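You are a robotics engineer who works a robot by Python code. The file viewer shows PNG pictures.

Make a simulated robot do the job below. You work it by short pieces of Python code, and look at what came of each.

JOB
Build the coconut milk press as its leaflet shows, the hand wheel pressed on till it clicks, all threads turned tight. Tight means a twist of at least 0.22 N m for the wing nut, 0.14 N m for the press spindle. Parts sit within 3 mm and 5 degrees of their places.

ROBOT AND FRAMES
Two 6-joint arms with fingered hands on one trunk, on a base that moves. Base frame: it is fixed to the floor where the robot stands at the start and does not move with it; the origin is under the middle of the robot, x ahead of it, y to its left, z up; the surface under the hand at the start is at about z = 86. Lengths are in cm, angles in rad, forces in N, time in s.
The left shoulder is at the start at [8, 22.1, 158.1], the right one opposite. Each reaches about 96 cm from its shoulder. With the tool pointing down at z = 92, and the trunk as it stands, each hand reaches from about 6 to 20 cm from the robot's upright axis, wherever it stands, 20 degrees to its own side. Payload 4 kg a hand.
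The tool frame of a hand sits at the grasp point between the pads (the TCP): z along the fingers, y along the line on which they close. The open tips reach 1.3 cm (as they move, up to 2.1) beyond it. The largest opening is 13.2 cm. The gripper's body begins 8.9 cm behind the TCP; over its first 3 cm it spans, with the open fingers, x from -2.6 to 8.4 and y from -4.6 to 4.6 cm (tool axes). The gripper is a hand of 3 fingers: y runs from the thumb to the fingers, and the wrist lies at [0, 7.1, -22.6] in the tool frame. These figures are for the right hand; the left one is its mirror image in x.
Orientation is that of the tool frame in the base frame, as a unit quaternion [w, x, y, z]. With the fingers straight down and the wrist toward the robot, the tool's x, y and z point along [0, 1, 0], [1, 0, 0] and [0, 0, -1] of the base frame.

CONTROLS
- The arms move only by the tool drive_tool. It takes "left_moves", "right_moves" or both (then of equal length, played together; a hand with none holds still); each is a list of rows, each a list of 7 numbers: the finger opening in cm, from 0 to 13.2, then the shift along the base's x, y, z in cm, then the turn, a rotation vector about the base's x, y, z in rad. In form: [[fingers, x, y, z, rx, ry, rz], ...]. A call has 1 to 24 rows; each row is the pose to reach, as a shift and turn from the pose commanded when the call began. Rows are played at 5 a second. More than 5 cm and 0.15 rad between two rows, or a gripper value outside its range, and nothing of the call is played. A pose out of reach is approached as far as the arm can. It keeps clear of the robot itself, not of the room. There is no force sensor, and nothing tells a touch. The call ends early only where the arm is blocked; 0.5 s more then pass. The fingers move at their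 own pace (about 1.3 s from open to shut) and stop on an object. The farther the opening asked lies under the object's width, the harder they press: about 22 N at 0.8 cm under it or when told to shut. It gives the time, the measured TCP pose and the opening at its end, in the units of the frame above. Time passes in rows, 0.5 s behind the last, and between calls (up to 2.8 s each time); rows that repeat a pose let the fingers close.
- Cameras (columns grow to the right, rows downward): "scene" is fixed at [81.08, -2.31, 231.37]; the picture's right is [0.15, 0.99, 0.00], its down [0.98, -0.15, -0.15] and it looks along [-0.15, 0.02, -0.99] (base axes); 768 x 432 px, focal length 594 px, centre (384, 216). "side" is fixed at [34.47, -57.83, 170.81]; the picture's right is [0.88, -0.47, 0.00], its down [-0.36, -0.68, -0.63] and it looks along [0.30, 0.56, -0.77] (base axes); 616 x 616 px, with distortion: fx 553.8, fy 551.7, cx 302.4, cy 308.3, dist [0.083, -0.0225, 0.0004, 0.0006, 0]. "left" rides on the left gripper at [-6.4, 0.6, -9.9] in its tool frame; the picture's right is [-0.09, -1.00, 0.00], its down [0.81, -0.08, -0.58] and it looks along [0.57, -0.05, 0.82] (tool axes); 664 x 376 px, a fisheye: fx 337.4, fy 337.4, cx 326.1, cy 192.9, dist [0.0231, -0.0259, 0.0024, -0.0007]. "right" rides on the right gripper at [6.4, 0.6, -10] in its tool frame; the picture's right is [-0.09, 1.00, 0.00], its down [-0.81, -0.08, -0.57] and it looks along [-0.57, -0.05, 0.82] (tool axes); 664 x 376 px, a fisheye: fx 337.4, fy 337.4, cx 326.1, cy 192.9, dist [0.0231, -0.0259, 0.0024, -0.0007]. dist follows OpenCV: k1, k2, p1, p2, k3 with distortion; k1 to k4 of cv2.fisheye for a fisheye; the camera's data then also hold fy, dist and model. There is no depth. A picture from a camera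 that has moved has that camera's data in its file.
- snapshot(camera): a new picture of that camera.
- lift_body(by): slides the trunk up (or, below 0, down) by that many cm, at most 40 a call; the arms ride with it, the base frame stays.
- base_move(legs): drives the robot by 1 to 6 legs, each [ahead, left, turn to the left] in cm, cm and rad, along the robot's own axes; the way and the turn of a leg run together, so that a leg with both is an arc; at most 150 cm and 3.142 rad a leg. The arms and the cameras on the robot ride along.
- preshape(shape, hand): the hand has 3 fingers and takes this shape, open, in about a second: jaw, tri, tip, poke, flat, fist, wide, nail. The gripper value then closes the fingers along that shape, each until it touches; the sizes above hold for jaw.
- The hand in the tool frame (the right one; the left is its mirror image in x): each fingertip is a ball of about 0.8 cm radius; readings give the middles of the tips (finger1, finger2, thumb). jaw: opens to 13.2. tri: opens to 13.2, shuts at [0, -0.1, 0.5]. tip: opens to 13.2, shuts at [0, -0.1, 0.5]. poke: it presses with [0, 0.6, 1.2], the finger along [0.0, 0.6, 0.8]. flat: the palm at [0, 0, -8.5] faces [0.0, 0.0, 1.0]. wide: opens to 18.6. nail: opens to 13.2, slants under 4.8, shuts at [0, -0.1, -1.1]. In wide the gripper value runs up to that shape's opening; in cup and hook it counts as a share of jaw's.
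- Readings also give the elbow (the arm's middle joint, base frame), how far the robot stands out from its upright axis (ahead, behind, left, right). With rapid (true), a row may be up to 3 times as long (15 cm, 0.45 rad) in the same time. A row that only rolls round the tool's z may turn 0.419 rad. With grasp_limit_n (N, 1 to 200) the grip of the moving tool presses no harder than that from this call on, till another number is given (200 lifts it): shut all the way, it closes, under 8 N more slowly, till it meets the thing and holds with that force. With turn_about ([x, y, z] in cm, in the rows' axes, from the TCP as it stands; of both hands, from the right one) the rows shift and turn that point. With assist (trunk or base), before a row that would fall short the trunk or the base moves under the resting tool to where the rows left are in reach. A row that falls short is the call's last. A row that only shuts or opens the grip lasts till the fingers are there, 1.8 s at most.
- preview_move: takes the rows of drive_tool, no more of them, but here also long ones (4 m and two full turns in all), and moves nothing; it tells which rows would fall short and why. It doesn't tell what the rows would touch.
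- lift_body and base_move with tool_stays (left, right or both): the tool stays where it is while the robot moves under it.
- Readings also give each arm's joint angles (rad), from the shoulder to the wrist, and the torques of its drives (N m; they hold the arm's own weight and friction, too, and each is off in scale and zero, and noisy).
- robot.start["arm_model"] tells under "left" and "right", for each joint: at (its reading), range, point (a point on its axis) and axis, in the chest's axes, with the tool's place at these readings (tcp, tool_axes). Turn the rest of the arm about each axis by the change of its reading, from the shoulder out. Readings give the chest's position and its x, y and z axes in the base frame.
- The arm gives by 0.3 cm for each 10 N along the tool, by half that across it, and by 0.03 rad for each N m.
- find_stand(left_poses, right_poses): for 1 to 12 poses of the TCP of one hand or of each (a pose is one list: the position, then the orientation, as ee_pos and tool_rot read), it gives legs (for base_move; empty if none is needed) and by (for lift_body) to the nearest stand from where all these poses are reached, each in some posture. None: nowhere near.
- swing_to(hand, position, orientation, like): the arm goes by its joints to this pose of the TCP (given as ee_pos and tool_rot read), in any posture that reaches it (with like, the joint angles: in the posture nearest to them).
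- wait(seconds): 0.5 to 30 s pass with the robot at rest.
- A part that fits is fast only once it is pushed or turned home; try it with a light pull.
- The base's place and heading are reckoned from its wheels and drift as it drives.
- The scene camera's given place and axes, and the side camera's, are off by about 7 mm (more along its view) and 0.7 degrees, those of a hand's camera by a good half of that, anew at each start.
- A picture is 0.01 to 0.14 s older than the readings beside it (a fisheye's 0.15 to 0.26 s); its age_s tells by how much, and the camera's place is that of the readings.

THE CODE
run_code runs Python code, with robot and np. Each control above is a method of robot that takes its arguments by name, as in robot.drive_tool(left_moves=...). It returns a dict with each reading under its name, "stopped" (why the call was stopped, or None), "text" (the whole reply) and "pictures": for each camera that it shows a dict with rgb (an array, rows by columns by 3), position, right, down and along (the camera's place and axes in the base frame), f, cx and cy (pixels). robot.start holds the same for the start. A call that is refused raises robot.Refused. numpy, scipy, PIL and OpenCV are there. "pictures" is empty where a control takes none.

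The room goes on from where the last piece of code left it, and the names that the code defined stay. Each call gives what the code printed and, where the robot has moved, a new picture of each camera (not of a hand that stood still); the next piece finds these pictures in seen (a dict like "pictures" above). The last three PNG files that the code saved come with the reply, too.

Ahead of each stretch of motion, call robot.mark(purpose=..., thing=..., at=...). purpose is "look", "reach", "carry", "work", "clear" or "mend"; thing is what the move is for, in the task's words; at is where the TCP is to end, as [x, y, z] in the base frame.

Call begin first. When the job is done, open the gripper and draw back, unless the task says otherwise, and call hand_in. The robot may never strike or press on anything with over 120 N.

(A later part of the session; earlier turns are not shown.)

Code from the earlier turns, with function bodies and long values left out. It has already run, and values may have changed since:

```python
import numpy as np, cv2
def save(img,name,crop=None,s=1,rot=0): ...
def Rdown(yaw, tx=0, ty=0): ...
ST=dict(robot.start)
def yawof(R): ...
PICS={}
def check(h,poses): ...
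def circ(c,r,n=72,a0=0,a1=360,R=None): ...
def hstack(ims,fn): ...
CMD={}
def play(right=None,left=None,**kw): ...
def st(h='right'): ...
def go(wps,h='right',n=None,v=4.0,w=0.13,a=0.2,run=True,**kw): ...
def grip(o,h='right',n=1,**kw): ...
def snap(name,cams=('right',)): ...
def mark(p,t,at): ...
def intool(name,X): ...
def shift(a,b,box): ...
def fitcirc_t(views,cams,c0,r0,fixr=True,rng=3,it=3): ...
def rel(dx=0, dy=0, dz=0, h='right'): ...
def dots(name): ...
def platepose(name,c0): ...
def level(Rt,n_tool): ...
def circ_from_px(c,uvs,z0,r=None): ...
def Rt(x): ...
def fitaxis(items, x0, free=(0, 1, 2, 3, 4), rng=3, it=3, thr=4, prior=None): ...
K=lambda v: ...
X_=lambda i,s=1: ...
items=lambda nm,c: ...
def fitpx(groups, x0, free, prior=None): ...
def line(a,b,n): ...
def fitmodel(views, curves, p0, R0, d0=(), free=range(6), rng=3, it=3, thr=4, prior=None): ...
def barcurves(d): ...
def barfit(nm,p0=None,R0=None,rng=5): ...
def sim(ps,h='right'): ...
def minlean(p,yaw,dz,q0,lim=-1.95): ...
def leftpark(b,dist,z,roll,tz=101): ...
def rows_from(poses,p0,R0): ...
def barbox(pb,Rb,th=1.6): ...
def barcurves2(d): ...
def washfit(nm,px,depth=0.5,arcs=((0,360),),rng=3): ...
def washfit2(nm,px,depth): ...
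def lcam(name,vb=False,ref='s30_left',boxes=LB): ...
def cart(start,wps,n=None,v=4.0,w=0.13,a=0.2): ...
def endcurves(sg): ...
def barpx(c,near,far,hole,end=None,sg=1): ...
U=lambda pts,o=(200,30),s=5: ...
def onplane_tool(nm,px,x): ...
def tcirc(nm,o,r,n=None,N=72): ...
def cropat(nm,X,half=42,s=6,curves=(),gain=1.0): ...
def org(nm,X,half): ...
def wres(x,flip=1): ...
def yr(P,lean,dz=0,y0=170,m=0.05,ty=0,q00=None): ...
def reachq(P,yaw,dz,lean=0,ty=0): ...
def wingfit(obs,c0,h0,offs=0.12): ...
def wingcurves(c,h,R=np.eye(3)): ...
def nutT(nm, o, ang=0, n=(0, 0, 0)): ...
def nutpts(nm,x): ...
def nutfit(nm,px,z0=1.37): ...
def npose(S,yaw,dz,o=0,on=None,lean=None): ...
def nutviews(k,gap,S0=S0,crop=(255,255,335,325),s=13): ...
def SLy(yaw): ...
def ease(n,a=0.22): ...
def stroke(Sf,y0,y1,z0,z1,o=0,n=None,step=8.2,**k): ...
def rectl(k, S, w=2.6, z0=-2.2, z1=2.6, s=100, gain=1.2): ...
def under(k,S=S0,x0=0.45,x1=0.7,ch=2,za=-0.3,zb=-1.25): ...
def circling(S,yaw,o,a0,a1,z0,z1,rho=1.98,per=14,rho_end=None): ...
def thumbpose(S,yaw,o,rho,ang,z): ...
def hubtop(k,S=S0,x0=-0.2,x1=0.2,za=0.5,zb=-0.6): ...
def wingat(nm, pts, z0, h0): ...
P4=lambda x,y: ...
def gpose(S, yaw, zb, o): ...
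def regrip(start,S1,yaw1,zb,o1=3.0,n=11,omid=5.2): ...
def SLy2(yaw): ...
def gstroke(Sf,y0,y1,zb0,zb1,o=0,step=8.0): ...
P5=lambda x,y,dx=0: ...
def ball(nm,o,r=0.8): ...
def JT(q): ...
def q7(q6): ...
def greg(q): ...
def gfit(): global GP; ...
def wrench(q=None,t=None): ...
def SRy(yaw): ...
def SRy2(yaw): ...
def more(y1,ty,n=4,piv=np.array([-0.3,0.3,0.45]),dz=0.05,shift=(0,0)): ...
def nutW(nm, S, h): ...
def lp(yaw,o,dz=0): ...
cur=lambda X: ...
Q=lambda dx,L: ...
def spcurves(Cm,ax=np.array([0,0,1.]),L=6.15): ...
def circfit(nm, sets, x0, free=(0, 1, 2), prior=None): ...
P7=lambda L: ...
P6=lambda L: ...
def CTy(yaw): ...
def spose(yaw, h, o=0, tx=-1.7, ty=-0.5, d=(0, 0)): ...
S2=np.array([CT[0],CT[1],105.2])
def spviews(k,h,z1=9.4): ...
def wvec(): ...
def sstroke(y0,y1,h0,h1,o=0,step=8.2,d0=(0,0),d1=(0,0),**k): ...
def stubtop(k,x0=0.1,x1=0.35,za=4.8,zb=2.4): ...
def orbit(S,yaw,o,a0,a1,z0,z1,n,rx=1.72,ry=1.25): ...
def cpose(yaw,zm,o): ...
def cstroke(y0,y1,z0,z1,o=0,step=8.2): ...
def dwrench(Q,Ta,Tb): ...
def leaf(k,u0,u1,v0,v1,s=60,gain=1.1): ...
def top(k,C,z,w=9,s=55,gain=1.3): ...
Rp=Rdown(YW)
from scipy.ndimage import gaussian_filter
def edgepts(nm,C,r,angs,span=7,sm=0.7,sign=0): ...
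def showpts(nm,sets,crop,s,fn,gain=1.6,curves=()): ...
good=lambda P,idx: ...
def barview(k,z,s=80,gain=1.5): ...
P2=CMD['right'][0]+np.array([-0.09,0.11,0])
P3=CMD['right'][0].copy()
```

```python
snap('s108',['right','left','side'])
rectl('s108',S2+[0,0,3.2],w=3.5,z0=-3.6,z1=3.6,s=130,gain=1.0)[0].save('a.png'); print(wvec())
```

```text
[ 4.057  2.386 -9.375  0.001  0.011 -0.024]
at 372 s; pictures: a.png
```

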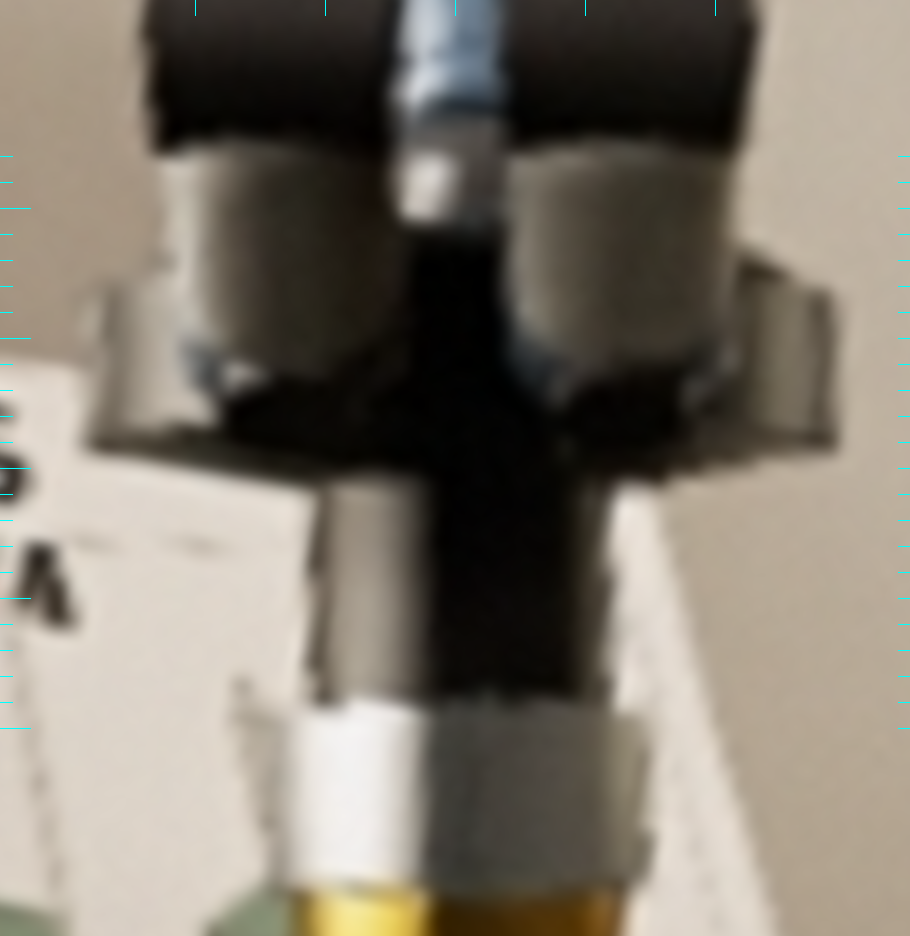

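```python
P4=CMD['right'][0].copy()
play(right=[(P4+np.array([-0.2,-0.11,-0.75])*t,Rp,4.0) for t in (0.35,0.7,1.0)]); st(); print(wrench(),ST['right_fingertips'])
```

```text
t 373.1 right [ 58.88  22.98 109.48] yaw 164.9 err [0.2  0.07 1.08] [ 8.  6. -2.] open 5.02 q [-0.75  0.5   1.33 -0.63 -1.54 -2.01] chest 158.2
F [  0.2   1.3 -18.6] twist(cw) -0.06 [[1.23, 3.27, 0.37], [-1.16, 3.38, 0.35], [-0.04, -3.06, 0.25]]
at 373 s; pictures: scene, side
```

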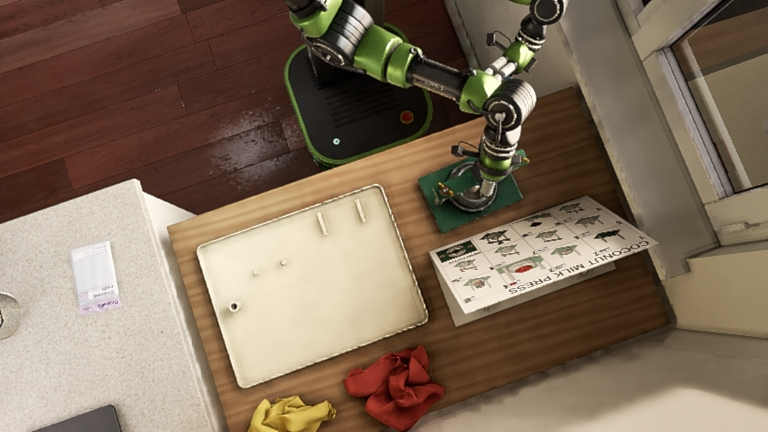

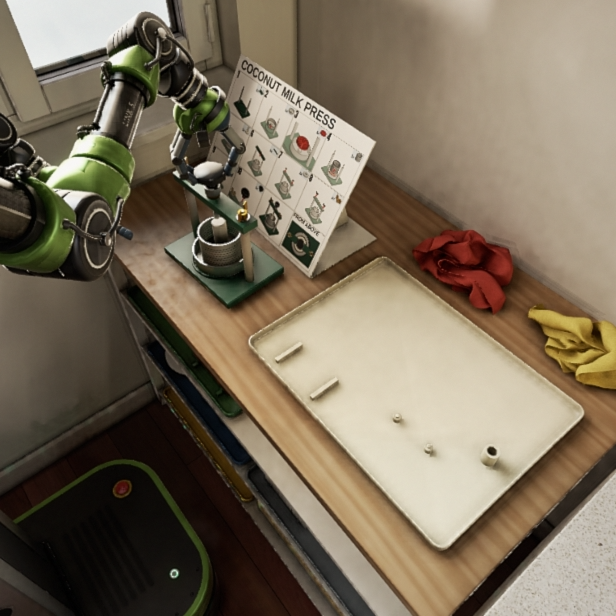

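```python
snap('s109',['right','left','side'])
hstack([rectl(k,S2+[0,0,3.2],w=3.5,z0=-3.6,z1=3.6,s=130,gain=1.0)[0] for k in ('s108','s109')],'a.png'); print(wvec())
```

```text
[  0.217   1.286 -18.556  -0.      0.018   0.061]
at 373 s; pictures: a.png
```

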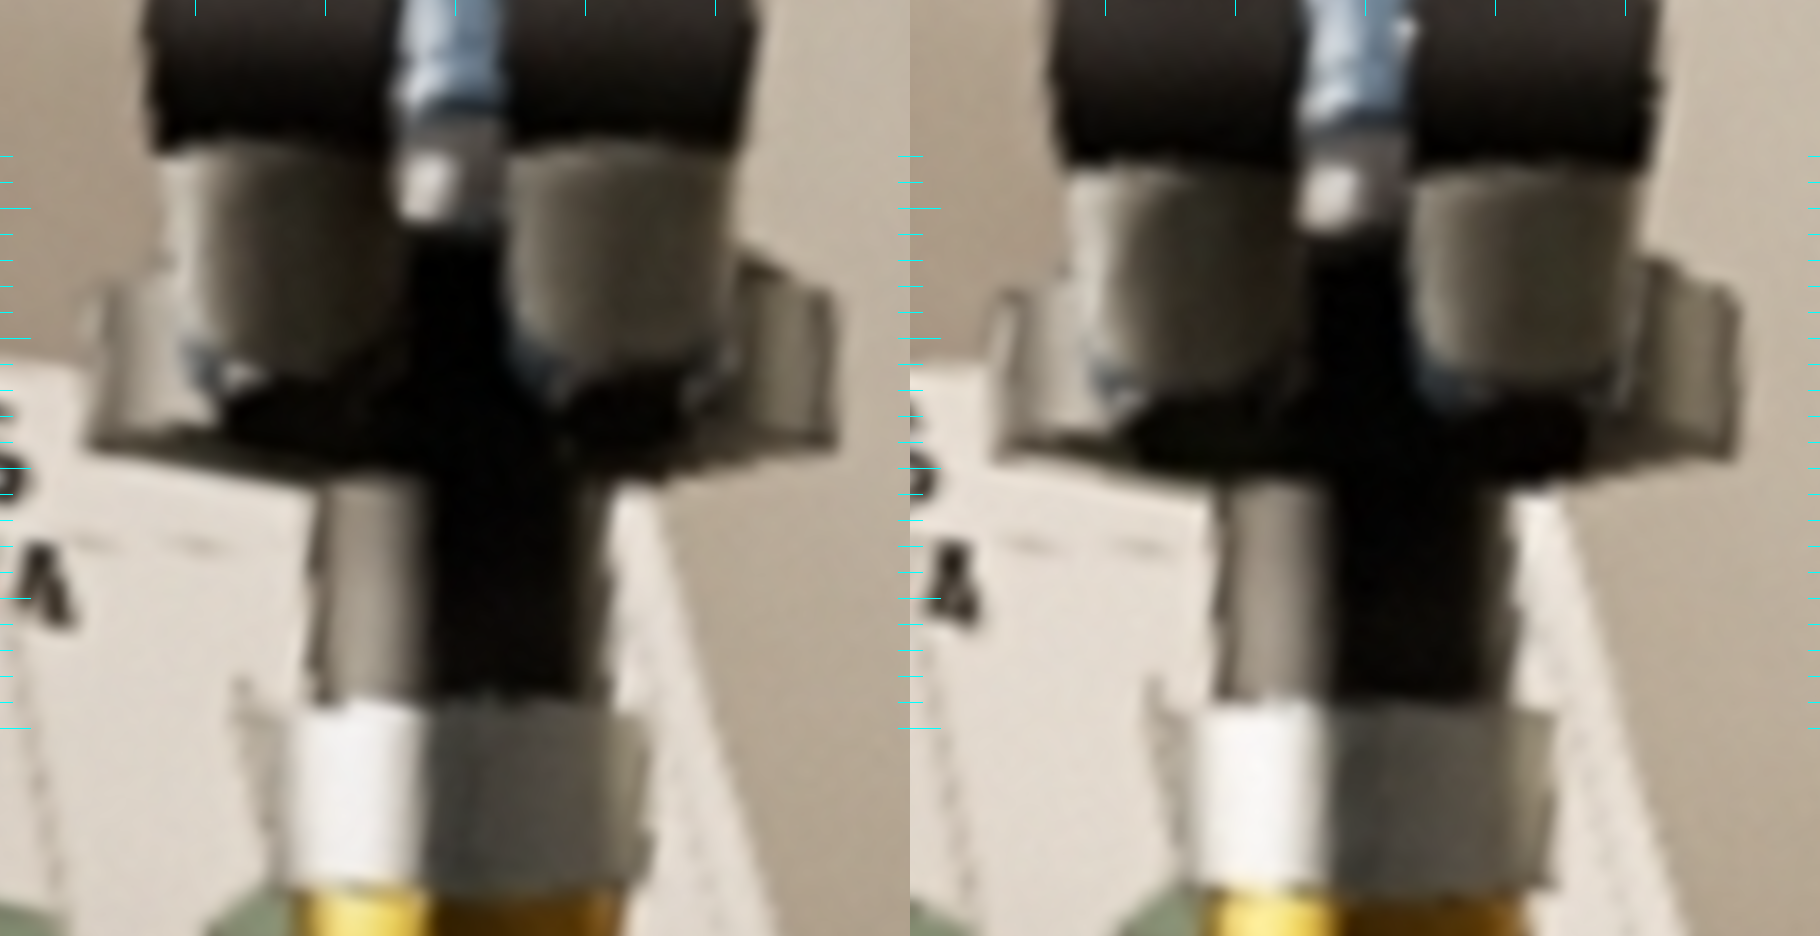

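```python
Pa=CMD['right'][0].copy(); Pb=np.r_[P4[0]-0.06,P4[1]-0.04,110.0]
play(right=[(Pa+(Pb-Pa)*t,Rp,4.0) for t in (0.3,0.6,0.85,1.0)]); st(); print(wrench(),ST['right_fingertips'])
```

```text
t 374.1 right [ 58.94  22.94 109.75] yaw 164.9 err [ 0.12 -0.04 -0.25] [ 3. 12. -2.] open 5.02 q [-0.75  0.5   1.34 -0.63 -1.56 -2.02] chest 158.13
F [ 2.9 -0.6  8.2] twist(cw) -0.05 [[1.23, 3.27, 0.37], [-1.23, 3.39, 0.46], [-0.01, -3.15, 0.24]]
at 374 s; pictures: scene, side
```

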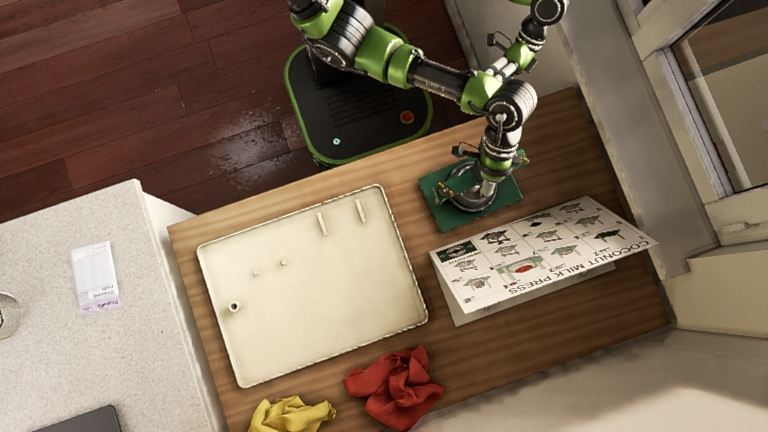

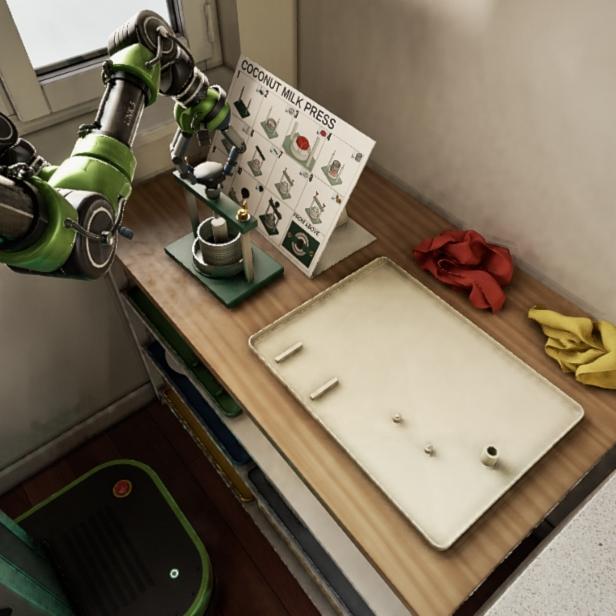

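```python
snap('s110',['right','left','side'])
hstack([rectl(k,S2+[0,0,3.2],w=3.5,z0=-4.2,z1=3.6,s=130,gain=1.0)[0] for k in ('s109','s110')],'a.png'); print(wvec())
```

```text
[ 2.946 -0.631  8.217 -0.005 -0.013  0.053]
at 374 s; pictures: a.png
```

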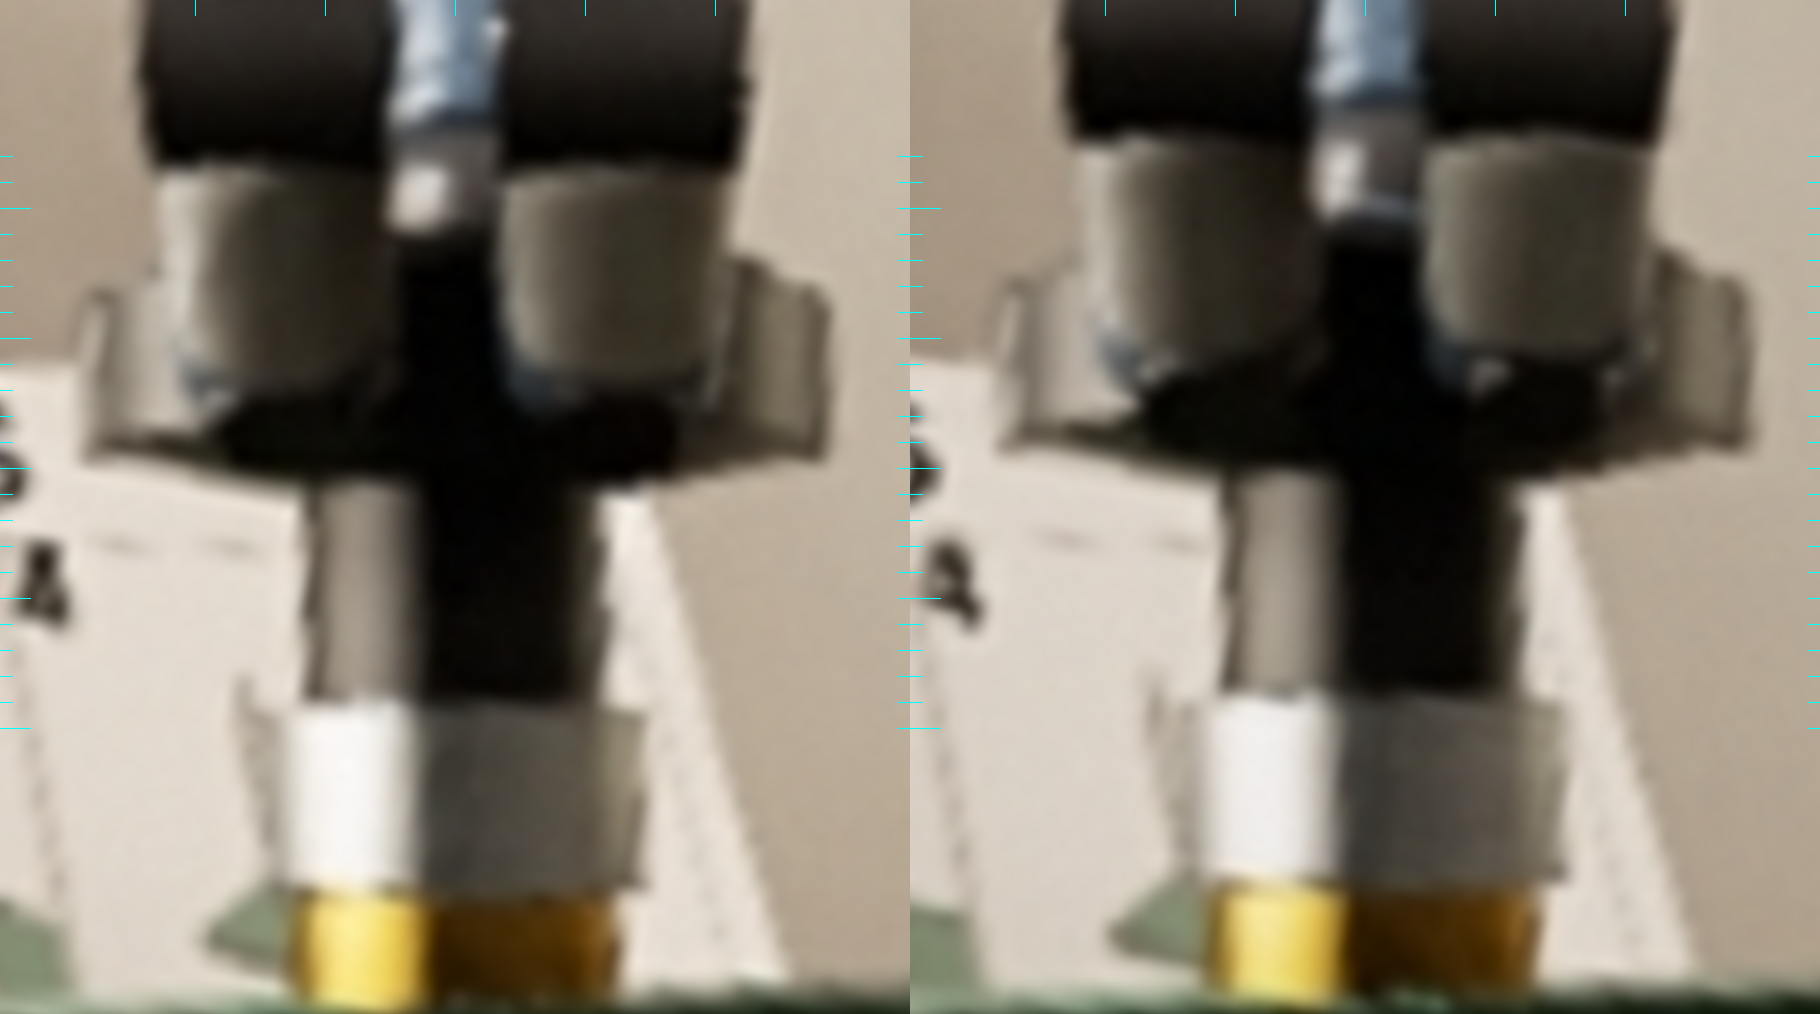

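```python
def zedge(o,xs,zs,x0,x1,z0,z1,sg):
    g=(o.mean(2).clip(0,255)/255)**2.2; pr=g[:,(xs>x0)&(xs<x1)].mean(1); m=(zs>z0)&(zs<z1); gr=np.gradient(gaussian_filter(pr,4))*sg; w=np.clip(gr[m]-0.3*gr[m].max(),0,None); return (zs[m]*w).sum()/w.sum()
for k in ('s106','s107','s108','s109','s110'):
    I,o,xs,zs=rectl(k,S2,w=3.5,z0=-1.5,z1=7.5,s=100,gain=1.0)
    dz={'s106':2.08,'s107':0.98}.get(k,0)
    a=zedge(o,xs,zs,-2.4,-1.4,2.8+dz,3.6+dz,1); b=zedge(o,xs,zs,1.6,2.5,2.8+dz,3.6+dz,1)
    c_=zedge(o,xs,zs,-0.9,-0.4,-0.5,0.3,-1); d=zedge(o,xs,zs,-0.9,-0.4,-1.3,-0.6,-1)
    print(k,'rim underside %.3f %.3f  collar bottom %.3f  flange bottom %.3f  -> rim over collar bottom %.3f, over bar %.3f'%(a,b,c_,d,(a+b)/2-c_,(a+b)/2-d))
```

```text
s106 rim underside 5.186 5.158  collar bottom 0.077  flange bottom -0.887  -> rim over collar bottom 5.094, over bar 6.059
s107 rim underside 4.001 4.099  collar bottom 0.053  flange bottom -0.888  -> rim over collar bottom 3.997, over bar 4.939
s108 rim underside 3.143 3.158  collar bottom 0.040  flange bottom -0.935  -> rim over collar bottom 3.111, over bar 4.085
s109 rim underside 3.098 3.138  collar bottom 0.025  flange bottom -0.962  -> rim over collar bottom 3.093, over bar 4.080
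s110 rim underside 3.203 3.192  collar bottom 0.084  flange bottom -0.892  -> rim over collar bottom 3.113, over bar 4.089
at 374 s; pictures: none, as the robot has not moved
```

```python
Pn_=np.r_[P4[0]-0.06,P4[1]-0.02,109.62]
rel_rows=[(Pn_,Rp,4.0),(Pn_,Rp,5.6),(Pn_,Rp,7.2),(Pn_+[0,0,0.2],Rp,8.0)]
END=np.array([50,-4,112.0])
wps=[(Pn_+[0,0,2.2],Rp,8.5,1.2),(Pn_+[-0.2,-0.6,4.6],Rp,9.0,2.0),(np.array([56,14,114.6]),Rdown(160),9.0,3.5),(END,Rdown(145),9.0)]
ps=rel_rows+cart(rel_rows[-1],wps,None,4.0,0.13,0.2); S_=sim(ps); print(len(ps),check('right',ps))
for (p,R,o),q in list(zip(ps,S_)): print(p.round(1),round(yawof(R)),round(o,1),q.round(2))
```

```text
27 ('err 0.01 margin 0.17', array([-0.494, -0.091,  2.199, -0.69 , -1.817, -2.121]))
[ 58.8  23.  109.6] 165 4.0 [-0.76  0.5   1.34 -0.64 -1.55 -2.02  0.  ]
[ 58.8  23.  109.6] 165 5.6 [-0.76  0.5   1.34 -0.64 -1.55 -2.02  0.  ]
[ 58.8  23.  109.6] 165 7.2 [-0.76  0.5   1.34 -0.64 -1.55 -2.02  0.  ]
[ 58.8  23.  109.8] 165 8.0 [-0.76  0.5   1.34 -0.64 -1.56 -2.02  0.  ]
[ 58.8  23.  110.1] 165 8.1 [-0.76  0.5   1.35 -0.64 -1.56 -2.02  0.  ]
[ 58.8  23.  110.8] 165 8.3 [-0.76  0.5   1.36 -0.64 -1.58 -2.03  0.01]
[ 58.8  23.  112. ] 165 8.5 [-0.76  0.51  1.39 -0.64 -1.6  -2.05  0.  ]
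[ 58.6  22.4 114.2] 165 9.0 [-0.75  0.51  1.46 -0.64 -1.65 -2.1   0.  ]
[ 57.4  18.5 114.5] 162 9.0 [-0.73  0.42  1.61 -0.66 -1.72 -2.12  0.  ]
[ 56.   14.  114.6] 160 9.0 [-0.7   0.32  1.77 -0.67 -1.77 -2.15  0.  ]
[ 55.3  11.9 114.6] 159 9.0 [-0.68  0.27  1.84 -0.67 -1.78 -2.16  0.  ]
[ 54.7   9.9 114.6] 158 9.0 [-0.66  0.23  1.9  -0.67 -1.8  -2.17  0.  ]
[ 54.    8.1 114.6] 157 9.0 [-0.64  0.19  1.95 -0.67 -1.81 -2.18  0.  ]
[ 53.5   6.3 114.5] 156 9.0 [-0.63  0.15  2.   -0.67 -1.82 -2.19  0.  ]
[ 52.9   4.7 114.5] 155 9.0 [-0.61  0.11  2.05 -0.68 -1.82 -2.2   0.  ]
[ 52.4   3.1 114.4] 154 9.0 [-0.59  0.08  2.09 -0.68 -1.83 -2.2   0.  ]
[ 52.    1.8 114.3] 153 9.0 [-0.57  0.05  2.12 -0.68 -1.83 -2.2   0.  ]
[ 51.5   0.5 114.2] 152 9.0 [-0.56  0.02  2.15 -0.68 -1.83 -2.2   0.  ]
[ 51.2  -0.6 114. ] 151 9.0 [-0.54 -0.    2.17 -0.68 -1.83 -2.2   0.  ]
[ 50.8  -1.6 113.8] 150 9.0 [-0.53 -0.03  2.19 -0.68 -1.83 -2.2   0.  ]
[ 50.6  -2.4 113.6] 149 9.0 [-0.52 -0.05  2.2  -0.68 -1.83 -2.19  0.  ]
[ 50.3  -3.  113.3] 148 9.0 [-0.51 -0.06  2.21 -0.68 -1.83 -2.18  0.01]
[ 50.2  -3.5 113. ] 147 9.0 [-0.5  -0.07  2.21 -0.68 -1.82 -2.16  0.  ]
[ 50.1  -3.8 112.6] 146 9.0 [-0.5  -0.08  2.21 -0.68 -1.82 -2.15  0.  ]
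[ 50.   -4.  112.3] 146 9.0 [-0.49 -0.09  2.21 -0.69 -1.82 -2.14  0.  ]
[ 50.   -4.  112.1] 145 9.0 [-0.49 -0.09  2.2  -0.69 -1.82 -2.13  0.  ]
[ 50.  -4. 112.] 145 9.0 [-0.49 -0.09  2.2  -0.69 -1.82 -2.12  0.  ]
at 374 s; pictures: none, as the robot has not moved
```

```python
from scipy.interpolate import PchipInterpolator
END=np.array([54,-1,113.5])
K_=np.array([Pn_+[0,0,0.2],Pn_+[0,0,2.2],Pn_+[-0.15,-0.7,4.2],Pn_+[-0.8,-4,5.0],[56.2,10,114.4],END]); tk=[0,3,5.5,8,12.5,19]
f=PchipInterpolator(tk,K_); tt=np.arange(1,20); te=np.where(tt<=13,tt,13+6*np.sin((tt-13)/6*np.pi/2)**1.0*0.5+0.5*(tt-13))
yw=PchipInterpolator([0,5.5,19],[165,165,148])
ps=rel_rows+[(f(t),Rdown(float(yw(t))),min(9.0,8+0.25*t)) for t in te]
print(np.array([p for p,R,o in ps]).round(1)); c=check('right',ps); print(c)
if float(c[0].split()[1])<0.1:
    mark('clear','hand wheel',END); play(right=ps); st()
```

```text
[[ 58.8  23.  109.6]
 [ 58.8  23.  109.6]
 [ 58.8  23.  109.6]
 [ 58.8  23.  109.8]
 [ 58.8  23.  110.4]
 [ 58.8  23.  111.1]
 [ 58.8  23.  111.8]
 [ 58.8  22.9 112.7]
 [ 58.7  22.5 113.5]
 [ 58.6  21.9 114. ]
 [ 58.3  20.6 114.4]
 [ 58.   19.  114.6]
 [ 57.7  17.2 114.6]
 [ 57.3  15.2 114.6]
 [ 56.8  13.  114.5]
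 [ 56.4  11.  114.4]
 [ 56.    9.1 114.4]
 [ 55.6   6.8 114.2]
 [ 55.1   4.7 114.1]
 [ 54.7   2.8 113.9]
 [ 54.4   1.2 113.8]
 [ 54.2  -0.1 113.6]
 [ 54.   -1.  113.5]]
('err 0.01 margin 0.20', array([-0.485,  0.046,  2.097, -0.673, -1.812, -2.185]))
t 380.6 right [ 53.96  -0.98 113.56] yaw 147.7 err [-0.04  0.02  0.06] [ 4.  5. -5.] open 8.82 q [-0.48  0.05  2.09 -0.67 -1.81 -2.18] chest 158.19
at 381 s; pictures: scene, right, side
```

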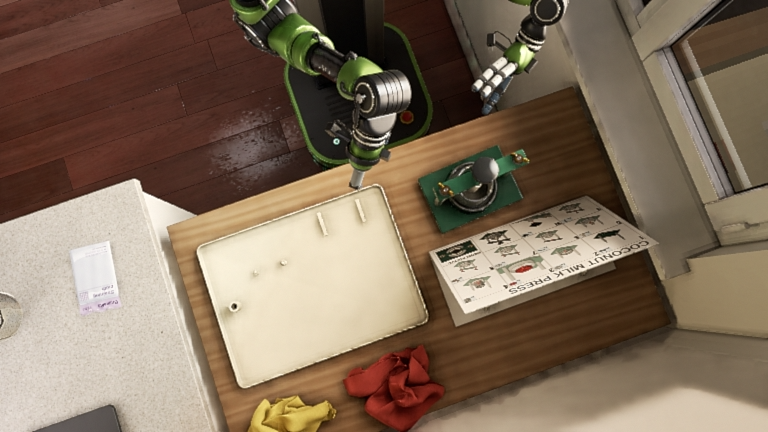

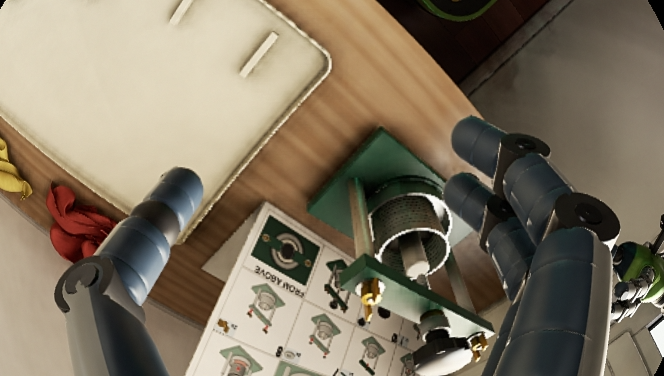

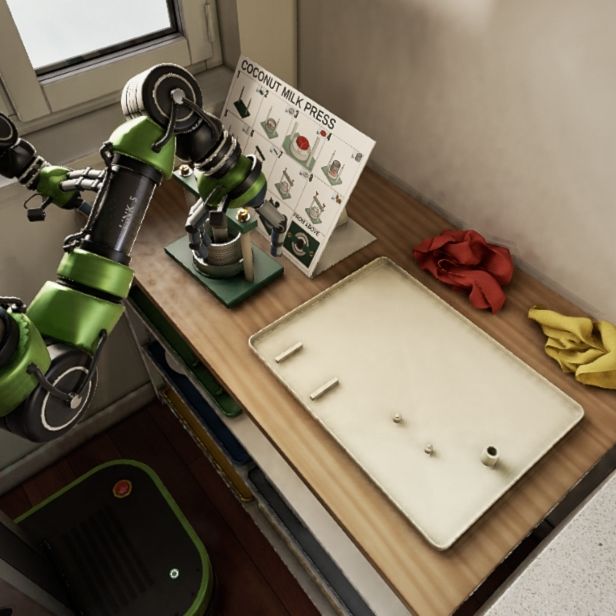

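```python
snap('s111',['right','left','side','scene'])
rectl('s111',S2+[0,0,-6],w=13,z0=-15,z1=14,s=36,gain=1.05)[0].save('a.png')
hstack([cropat('s111_side',np.array([58.5,23.2,98]),85,5.5),cropat('s111_scene',np.array([58.5,23.2,98]),72,6.5)],'b.png')
k0=[k for k in PICS if k.endswith('_scene')][0]; print(k0)
A=robot.start['pictures']['scene']['rgb']; B=PICS['s111_scene']['rgb']
save(np.vstack([A,B]),'c.png',s=1.5)
I,o,xs,zs=rectl('s111',S2,w=3.5,z0=-1.5,z1=7.5,s=100,gain=1.0)
a=zedge(o,xs,zs,-2.4,-1.4,2.8,3.6,1); b=zedge(o,xs,zs,1.6,2.5,2.8,3.6,1); c_=zedge(o,xs,zs,-0.9,-0.4,-0.5,0.3,-1); d=zedge(o,xs,zs,-0.9,-0.4,-1.3,-0.6,-1); print(a,b,c_,d,(a+b)/2-c_,(a+b)/2-d)
```

```text
s0_scene
3.143886744572493 3.1721601622689426 0.05313101877211671 -0.9134582331328223 3.104892434648601 4.07148168655354
at 381 s; pictures: a.png, b.png, c.png
```

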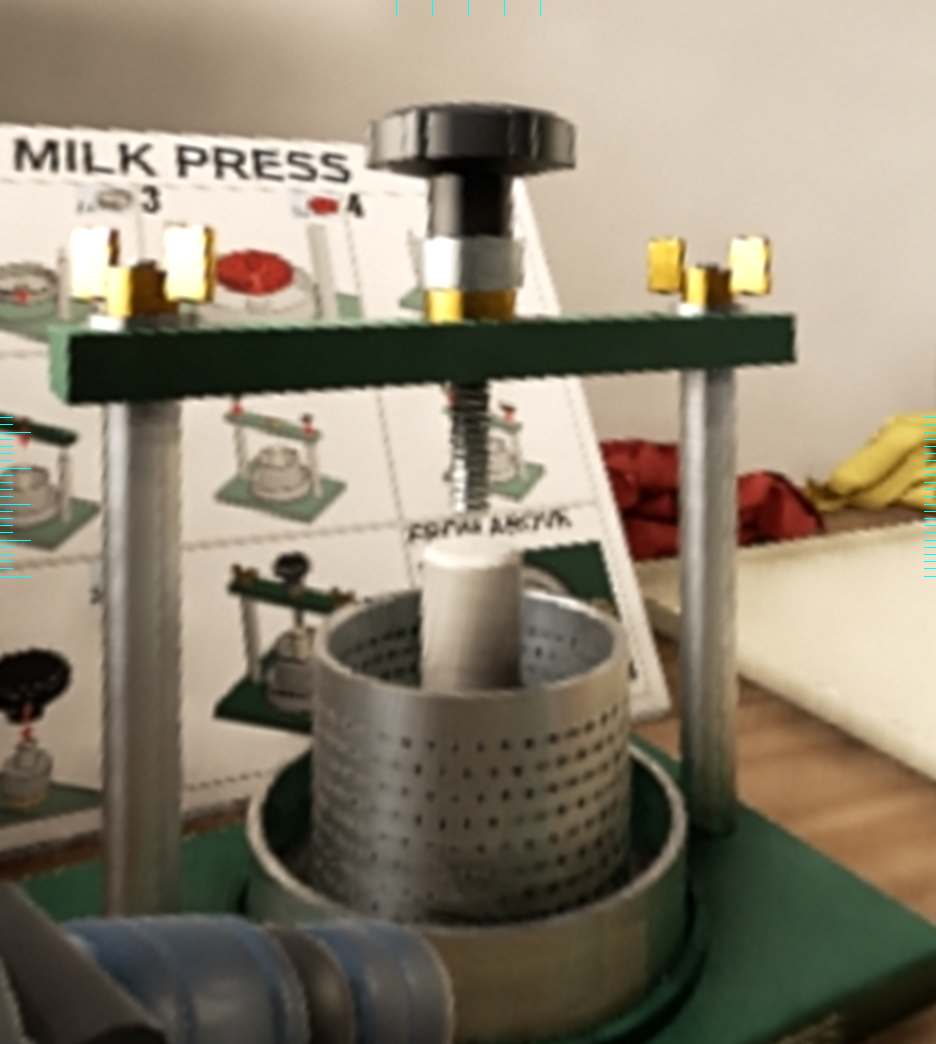

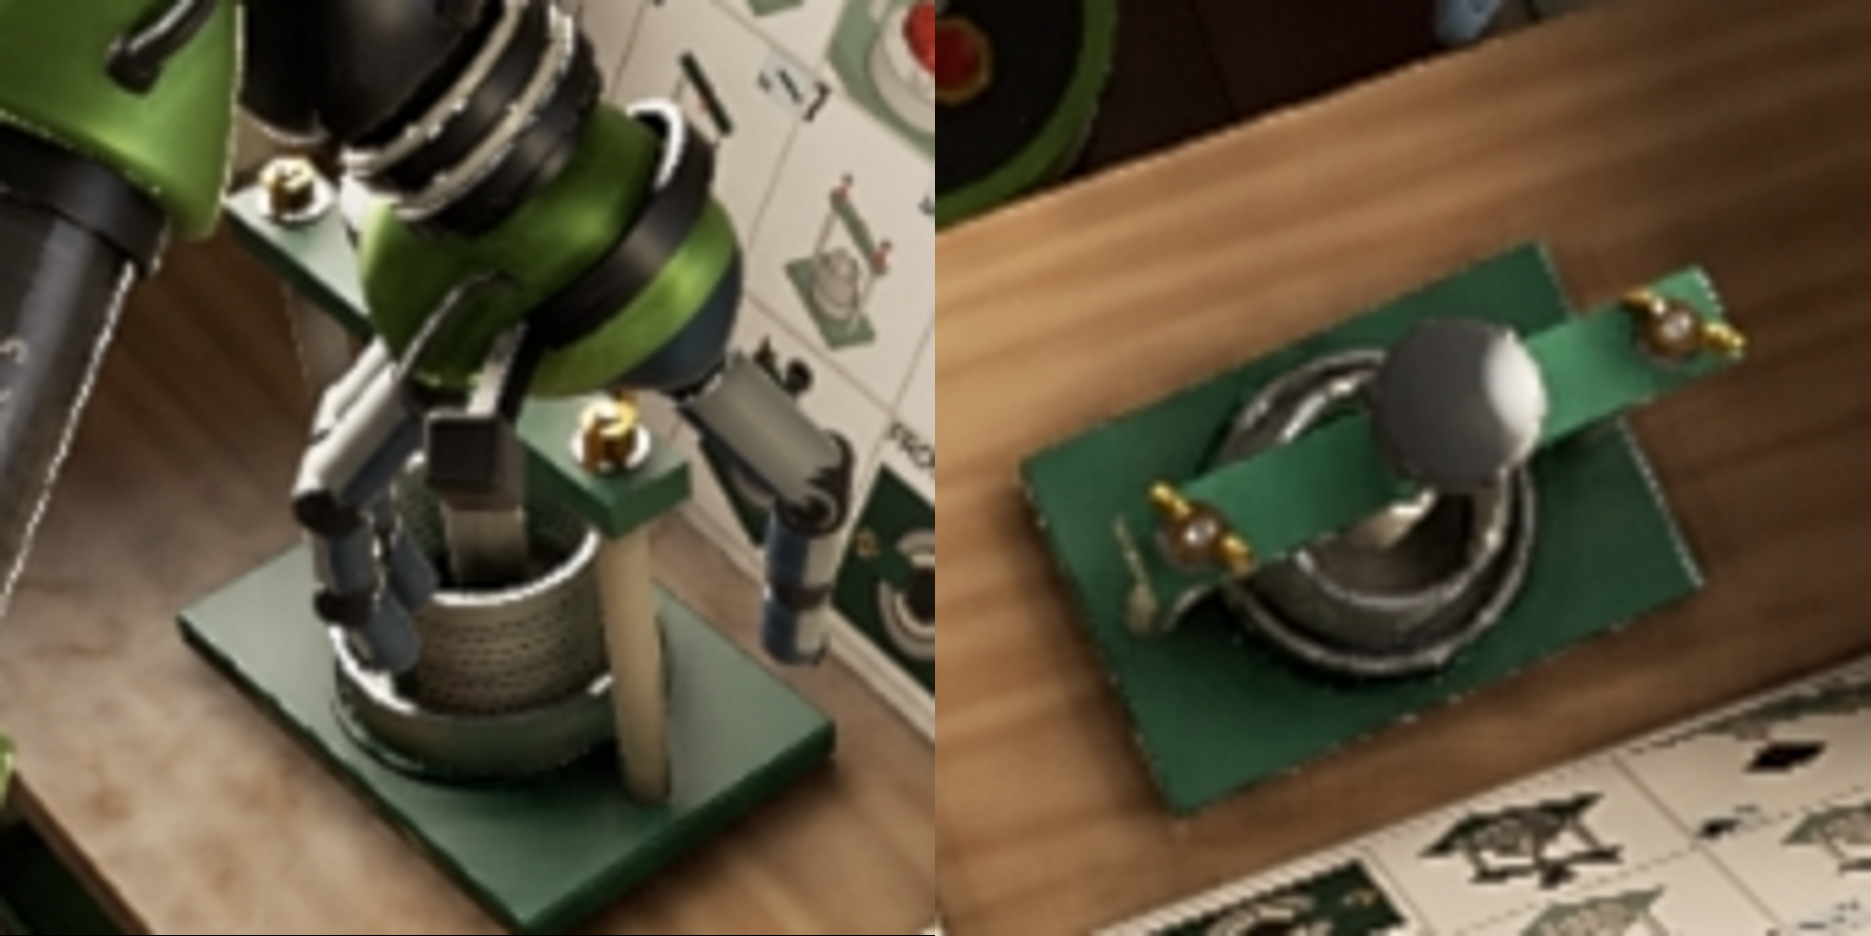

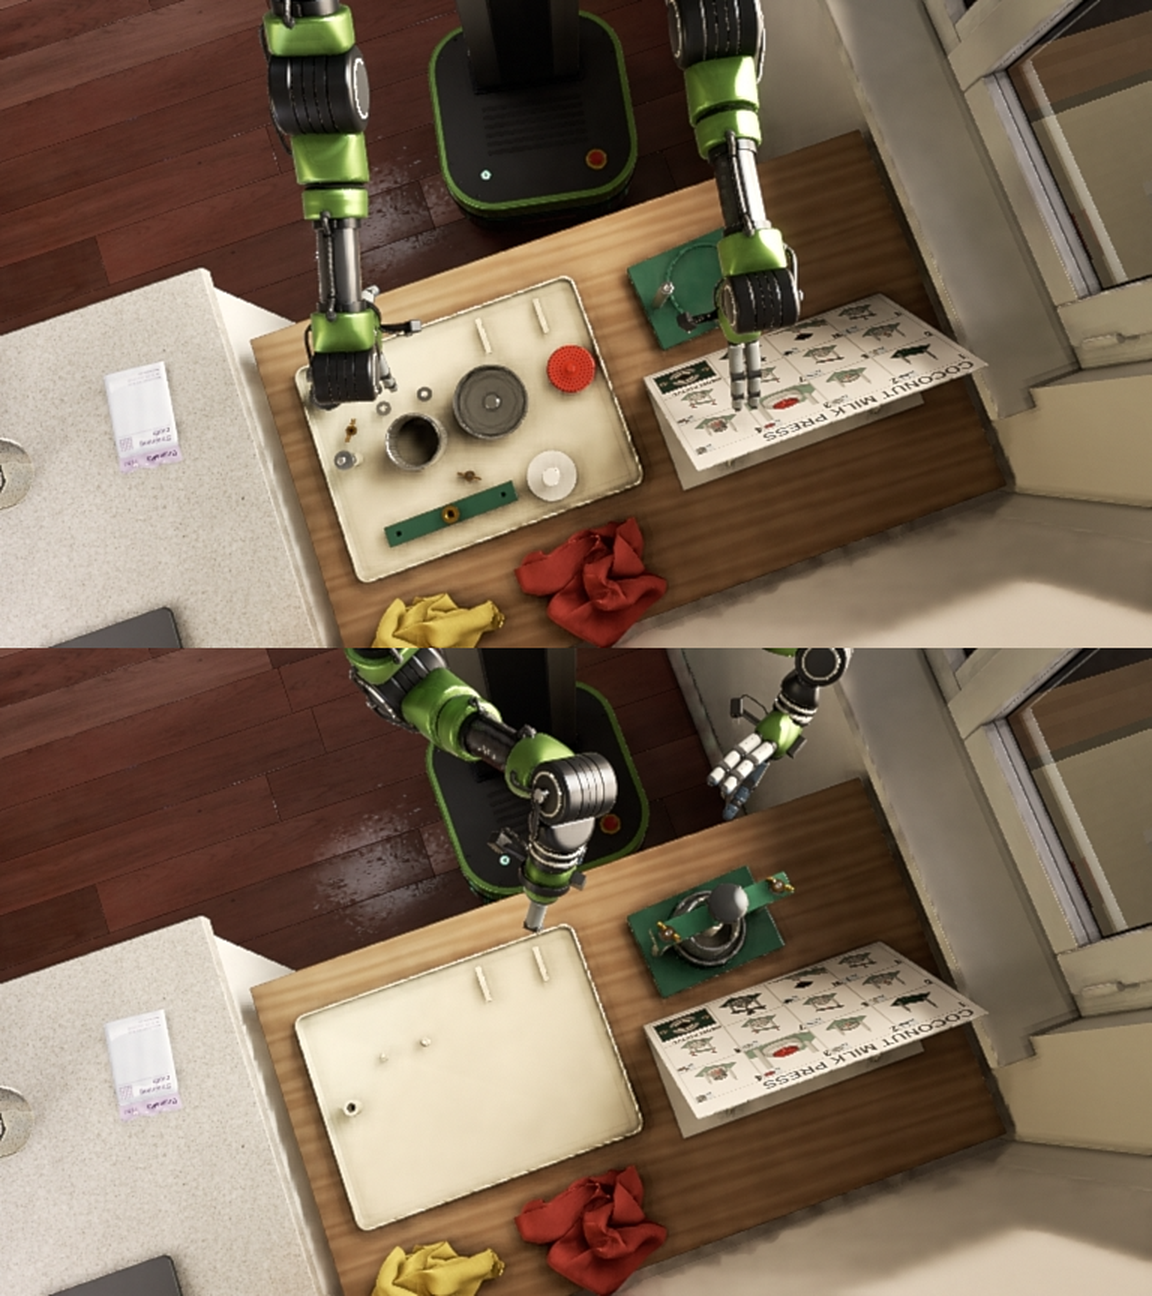

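Request:
hand_in()

```text
Handed in.
```

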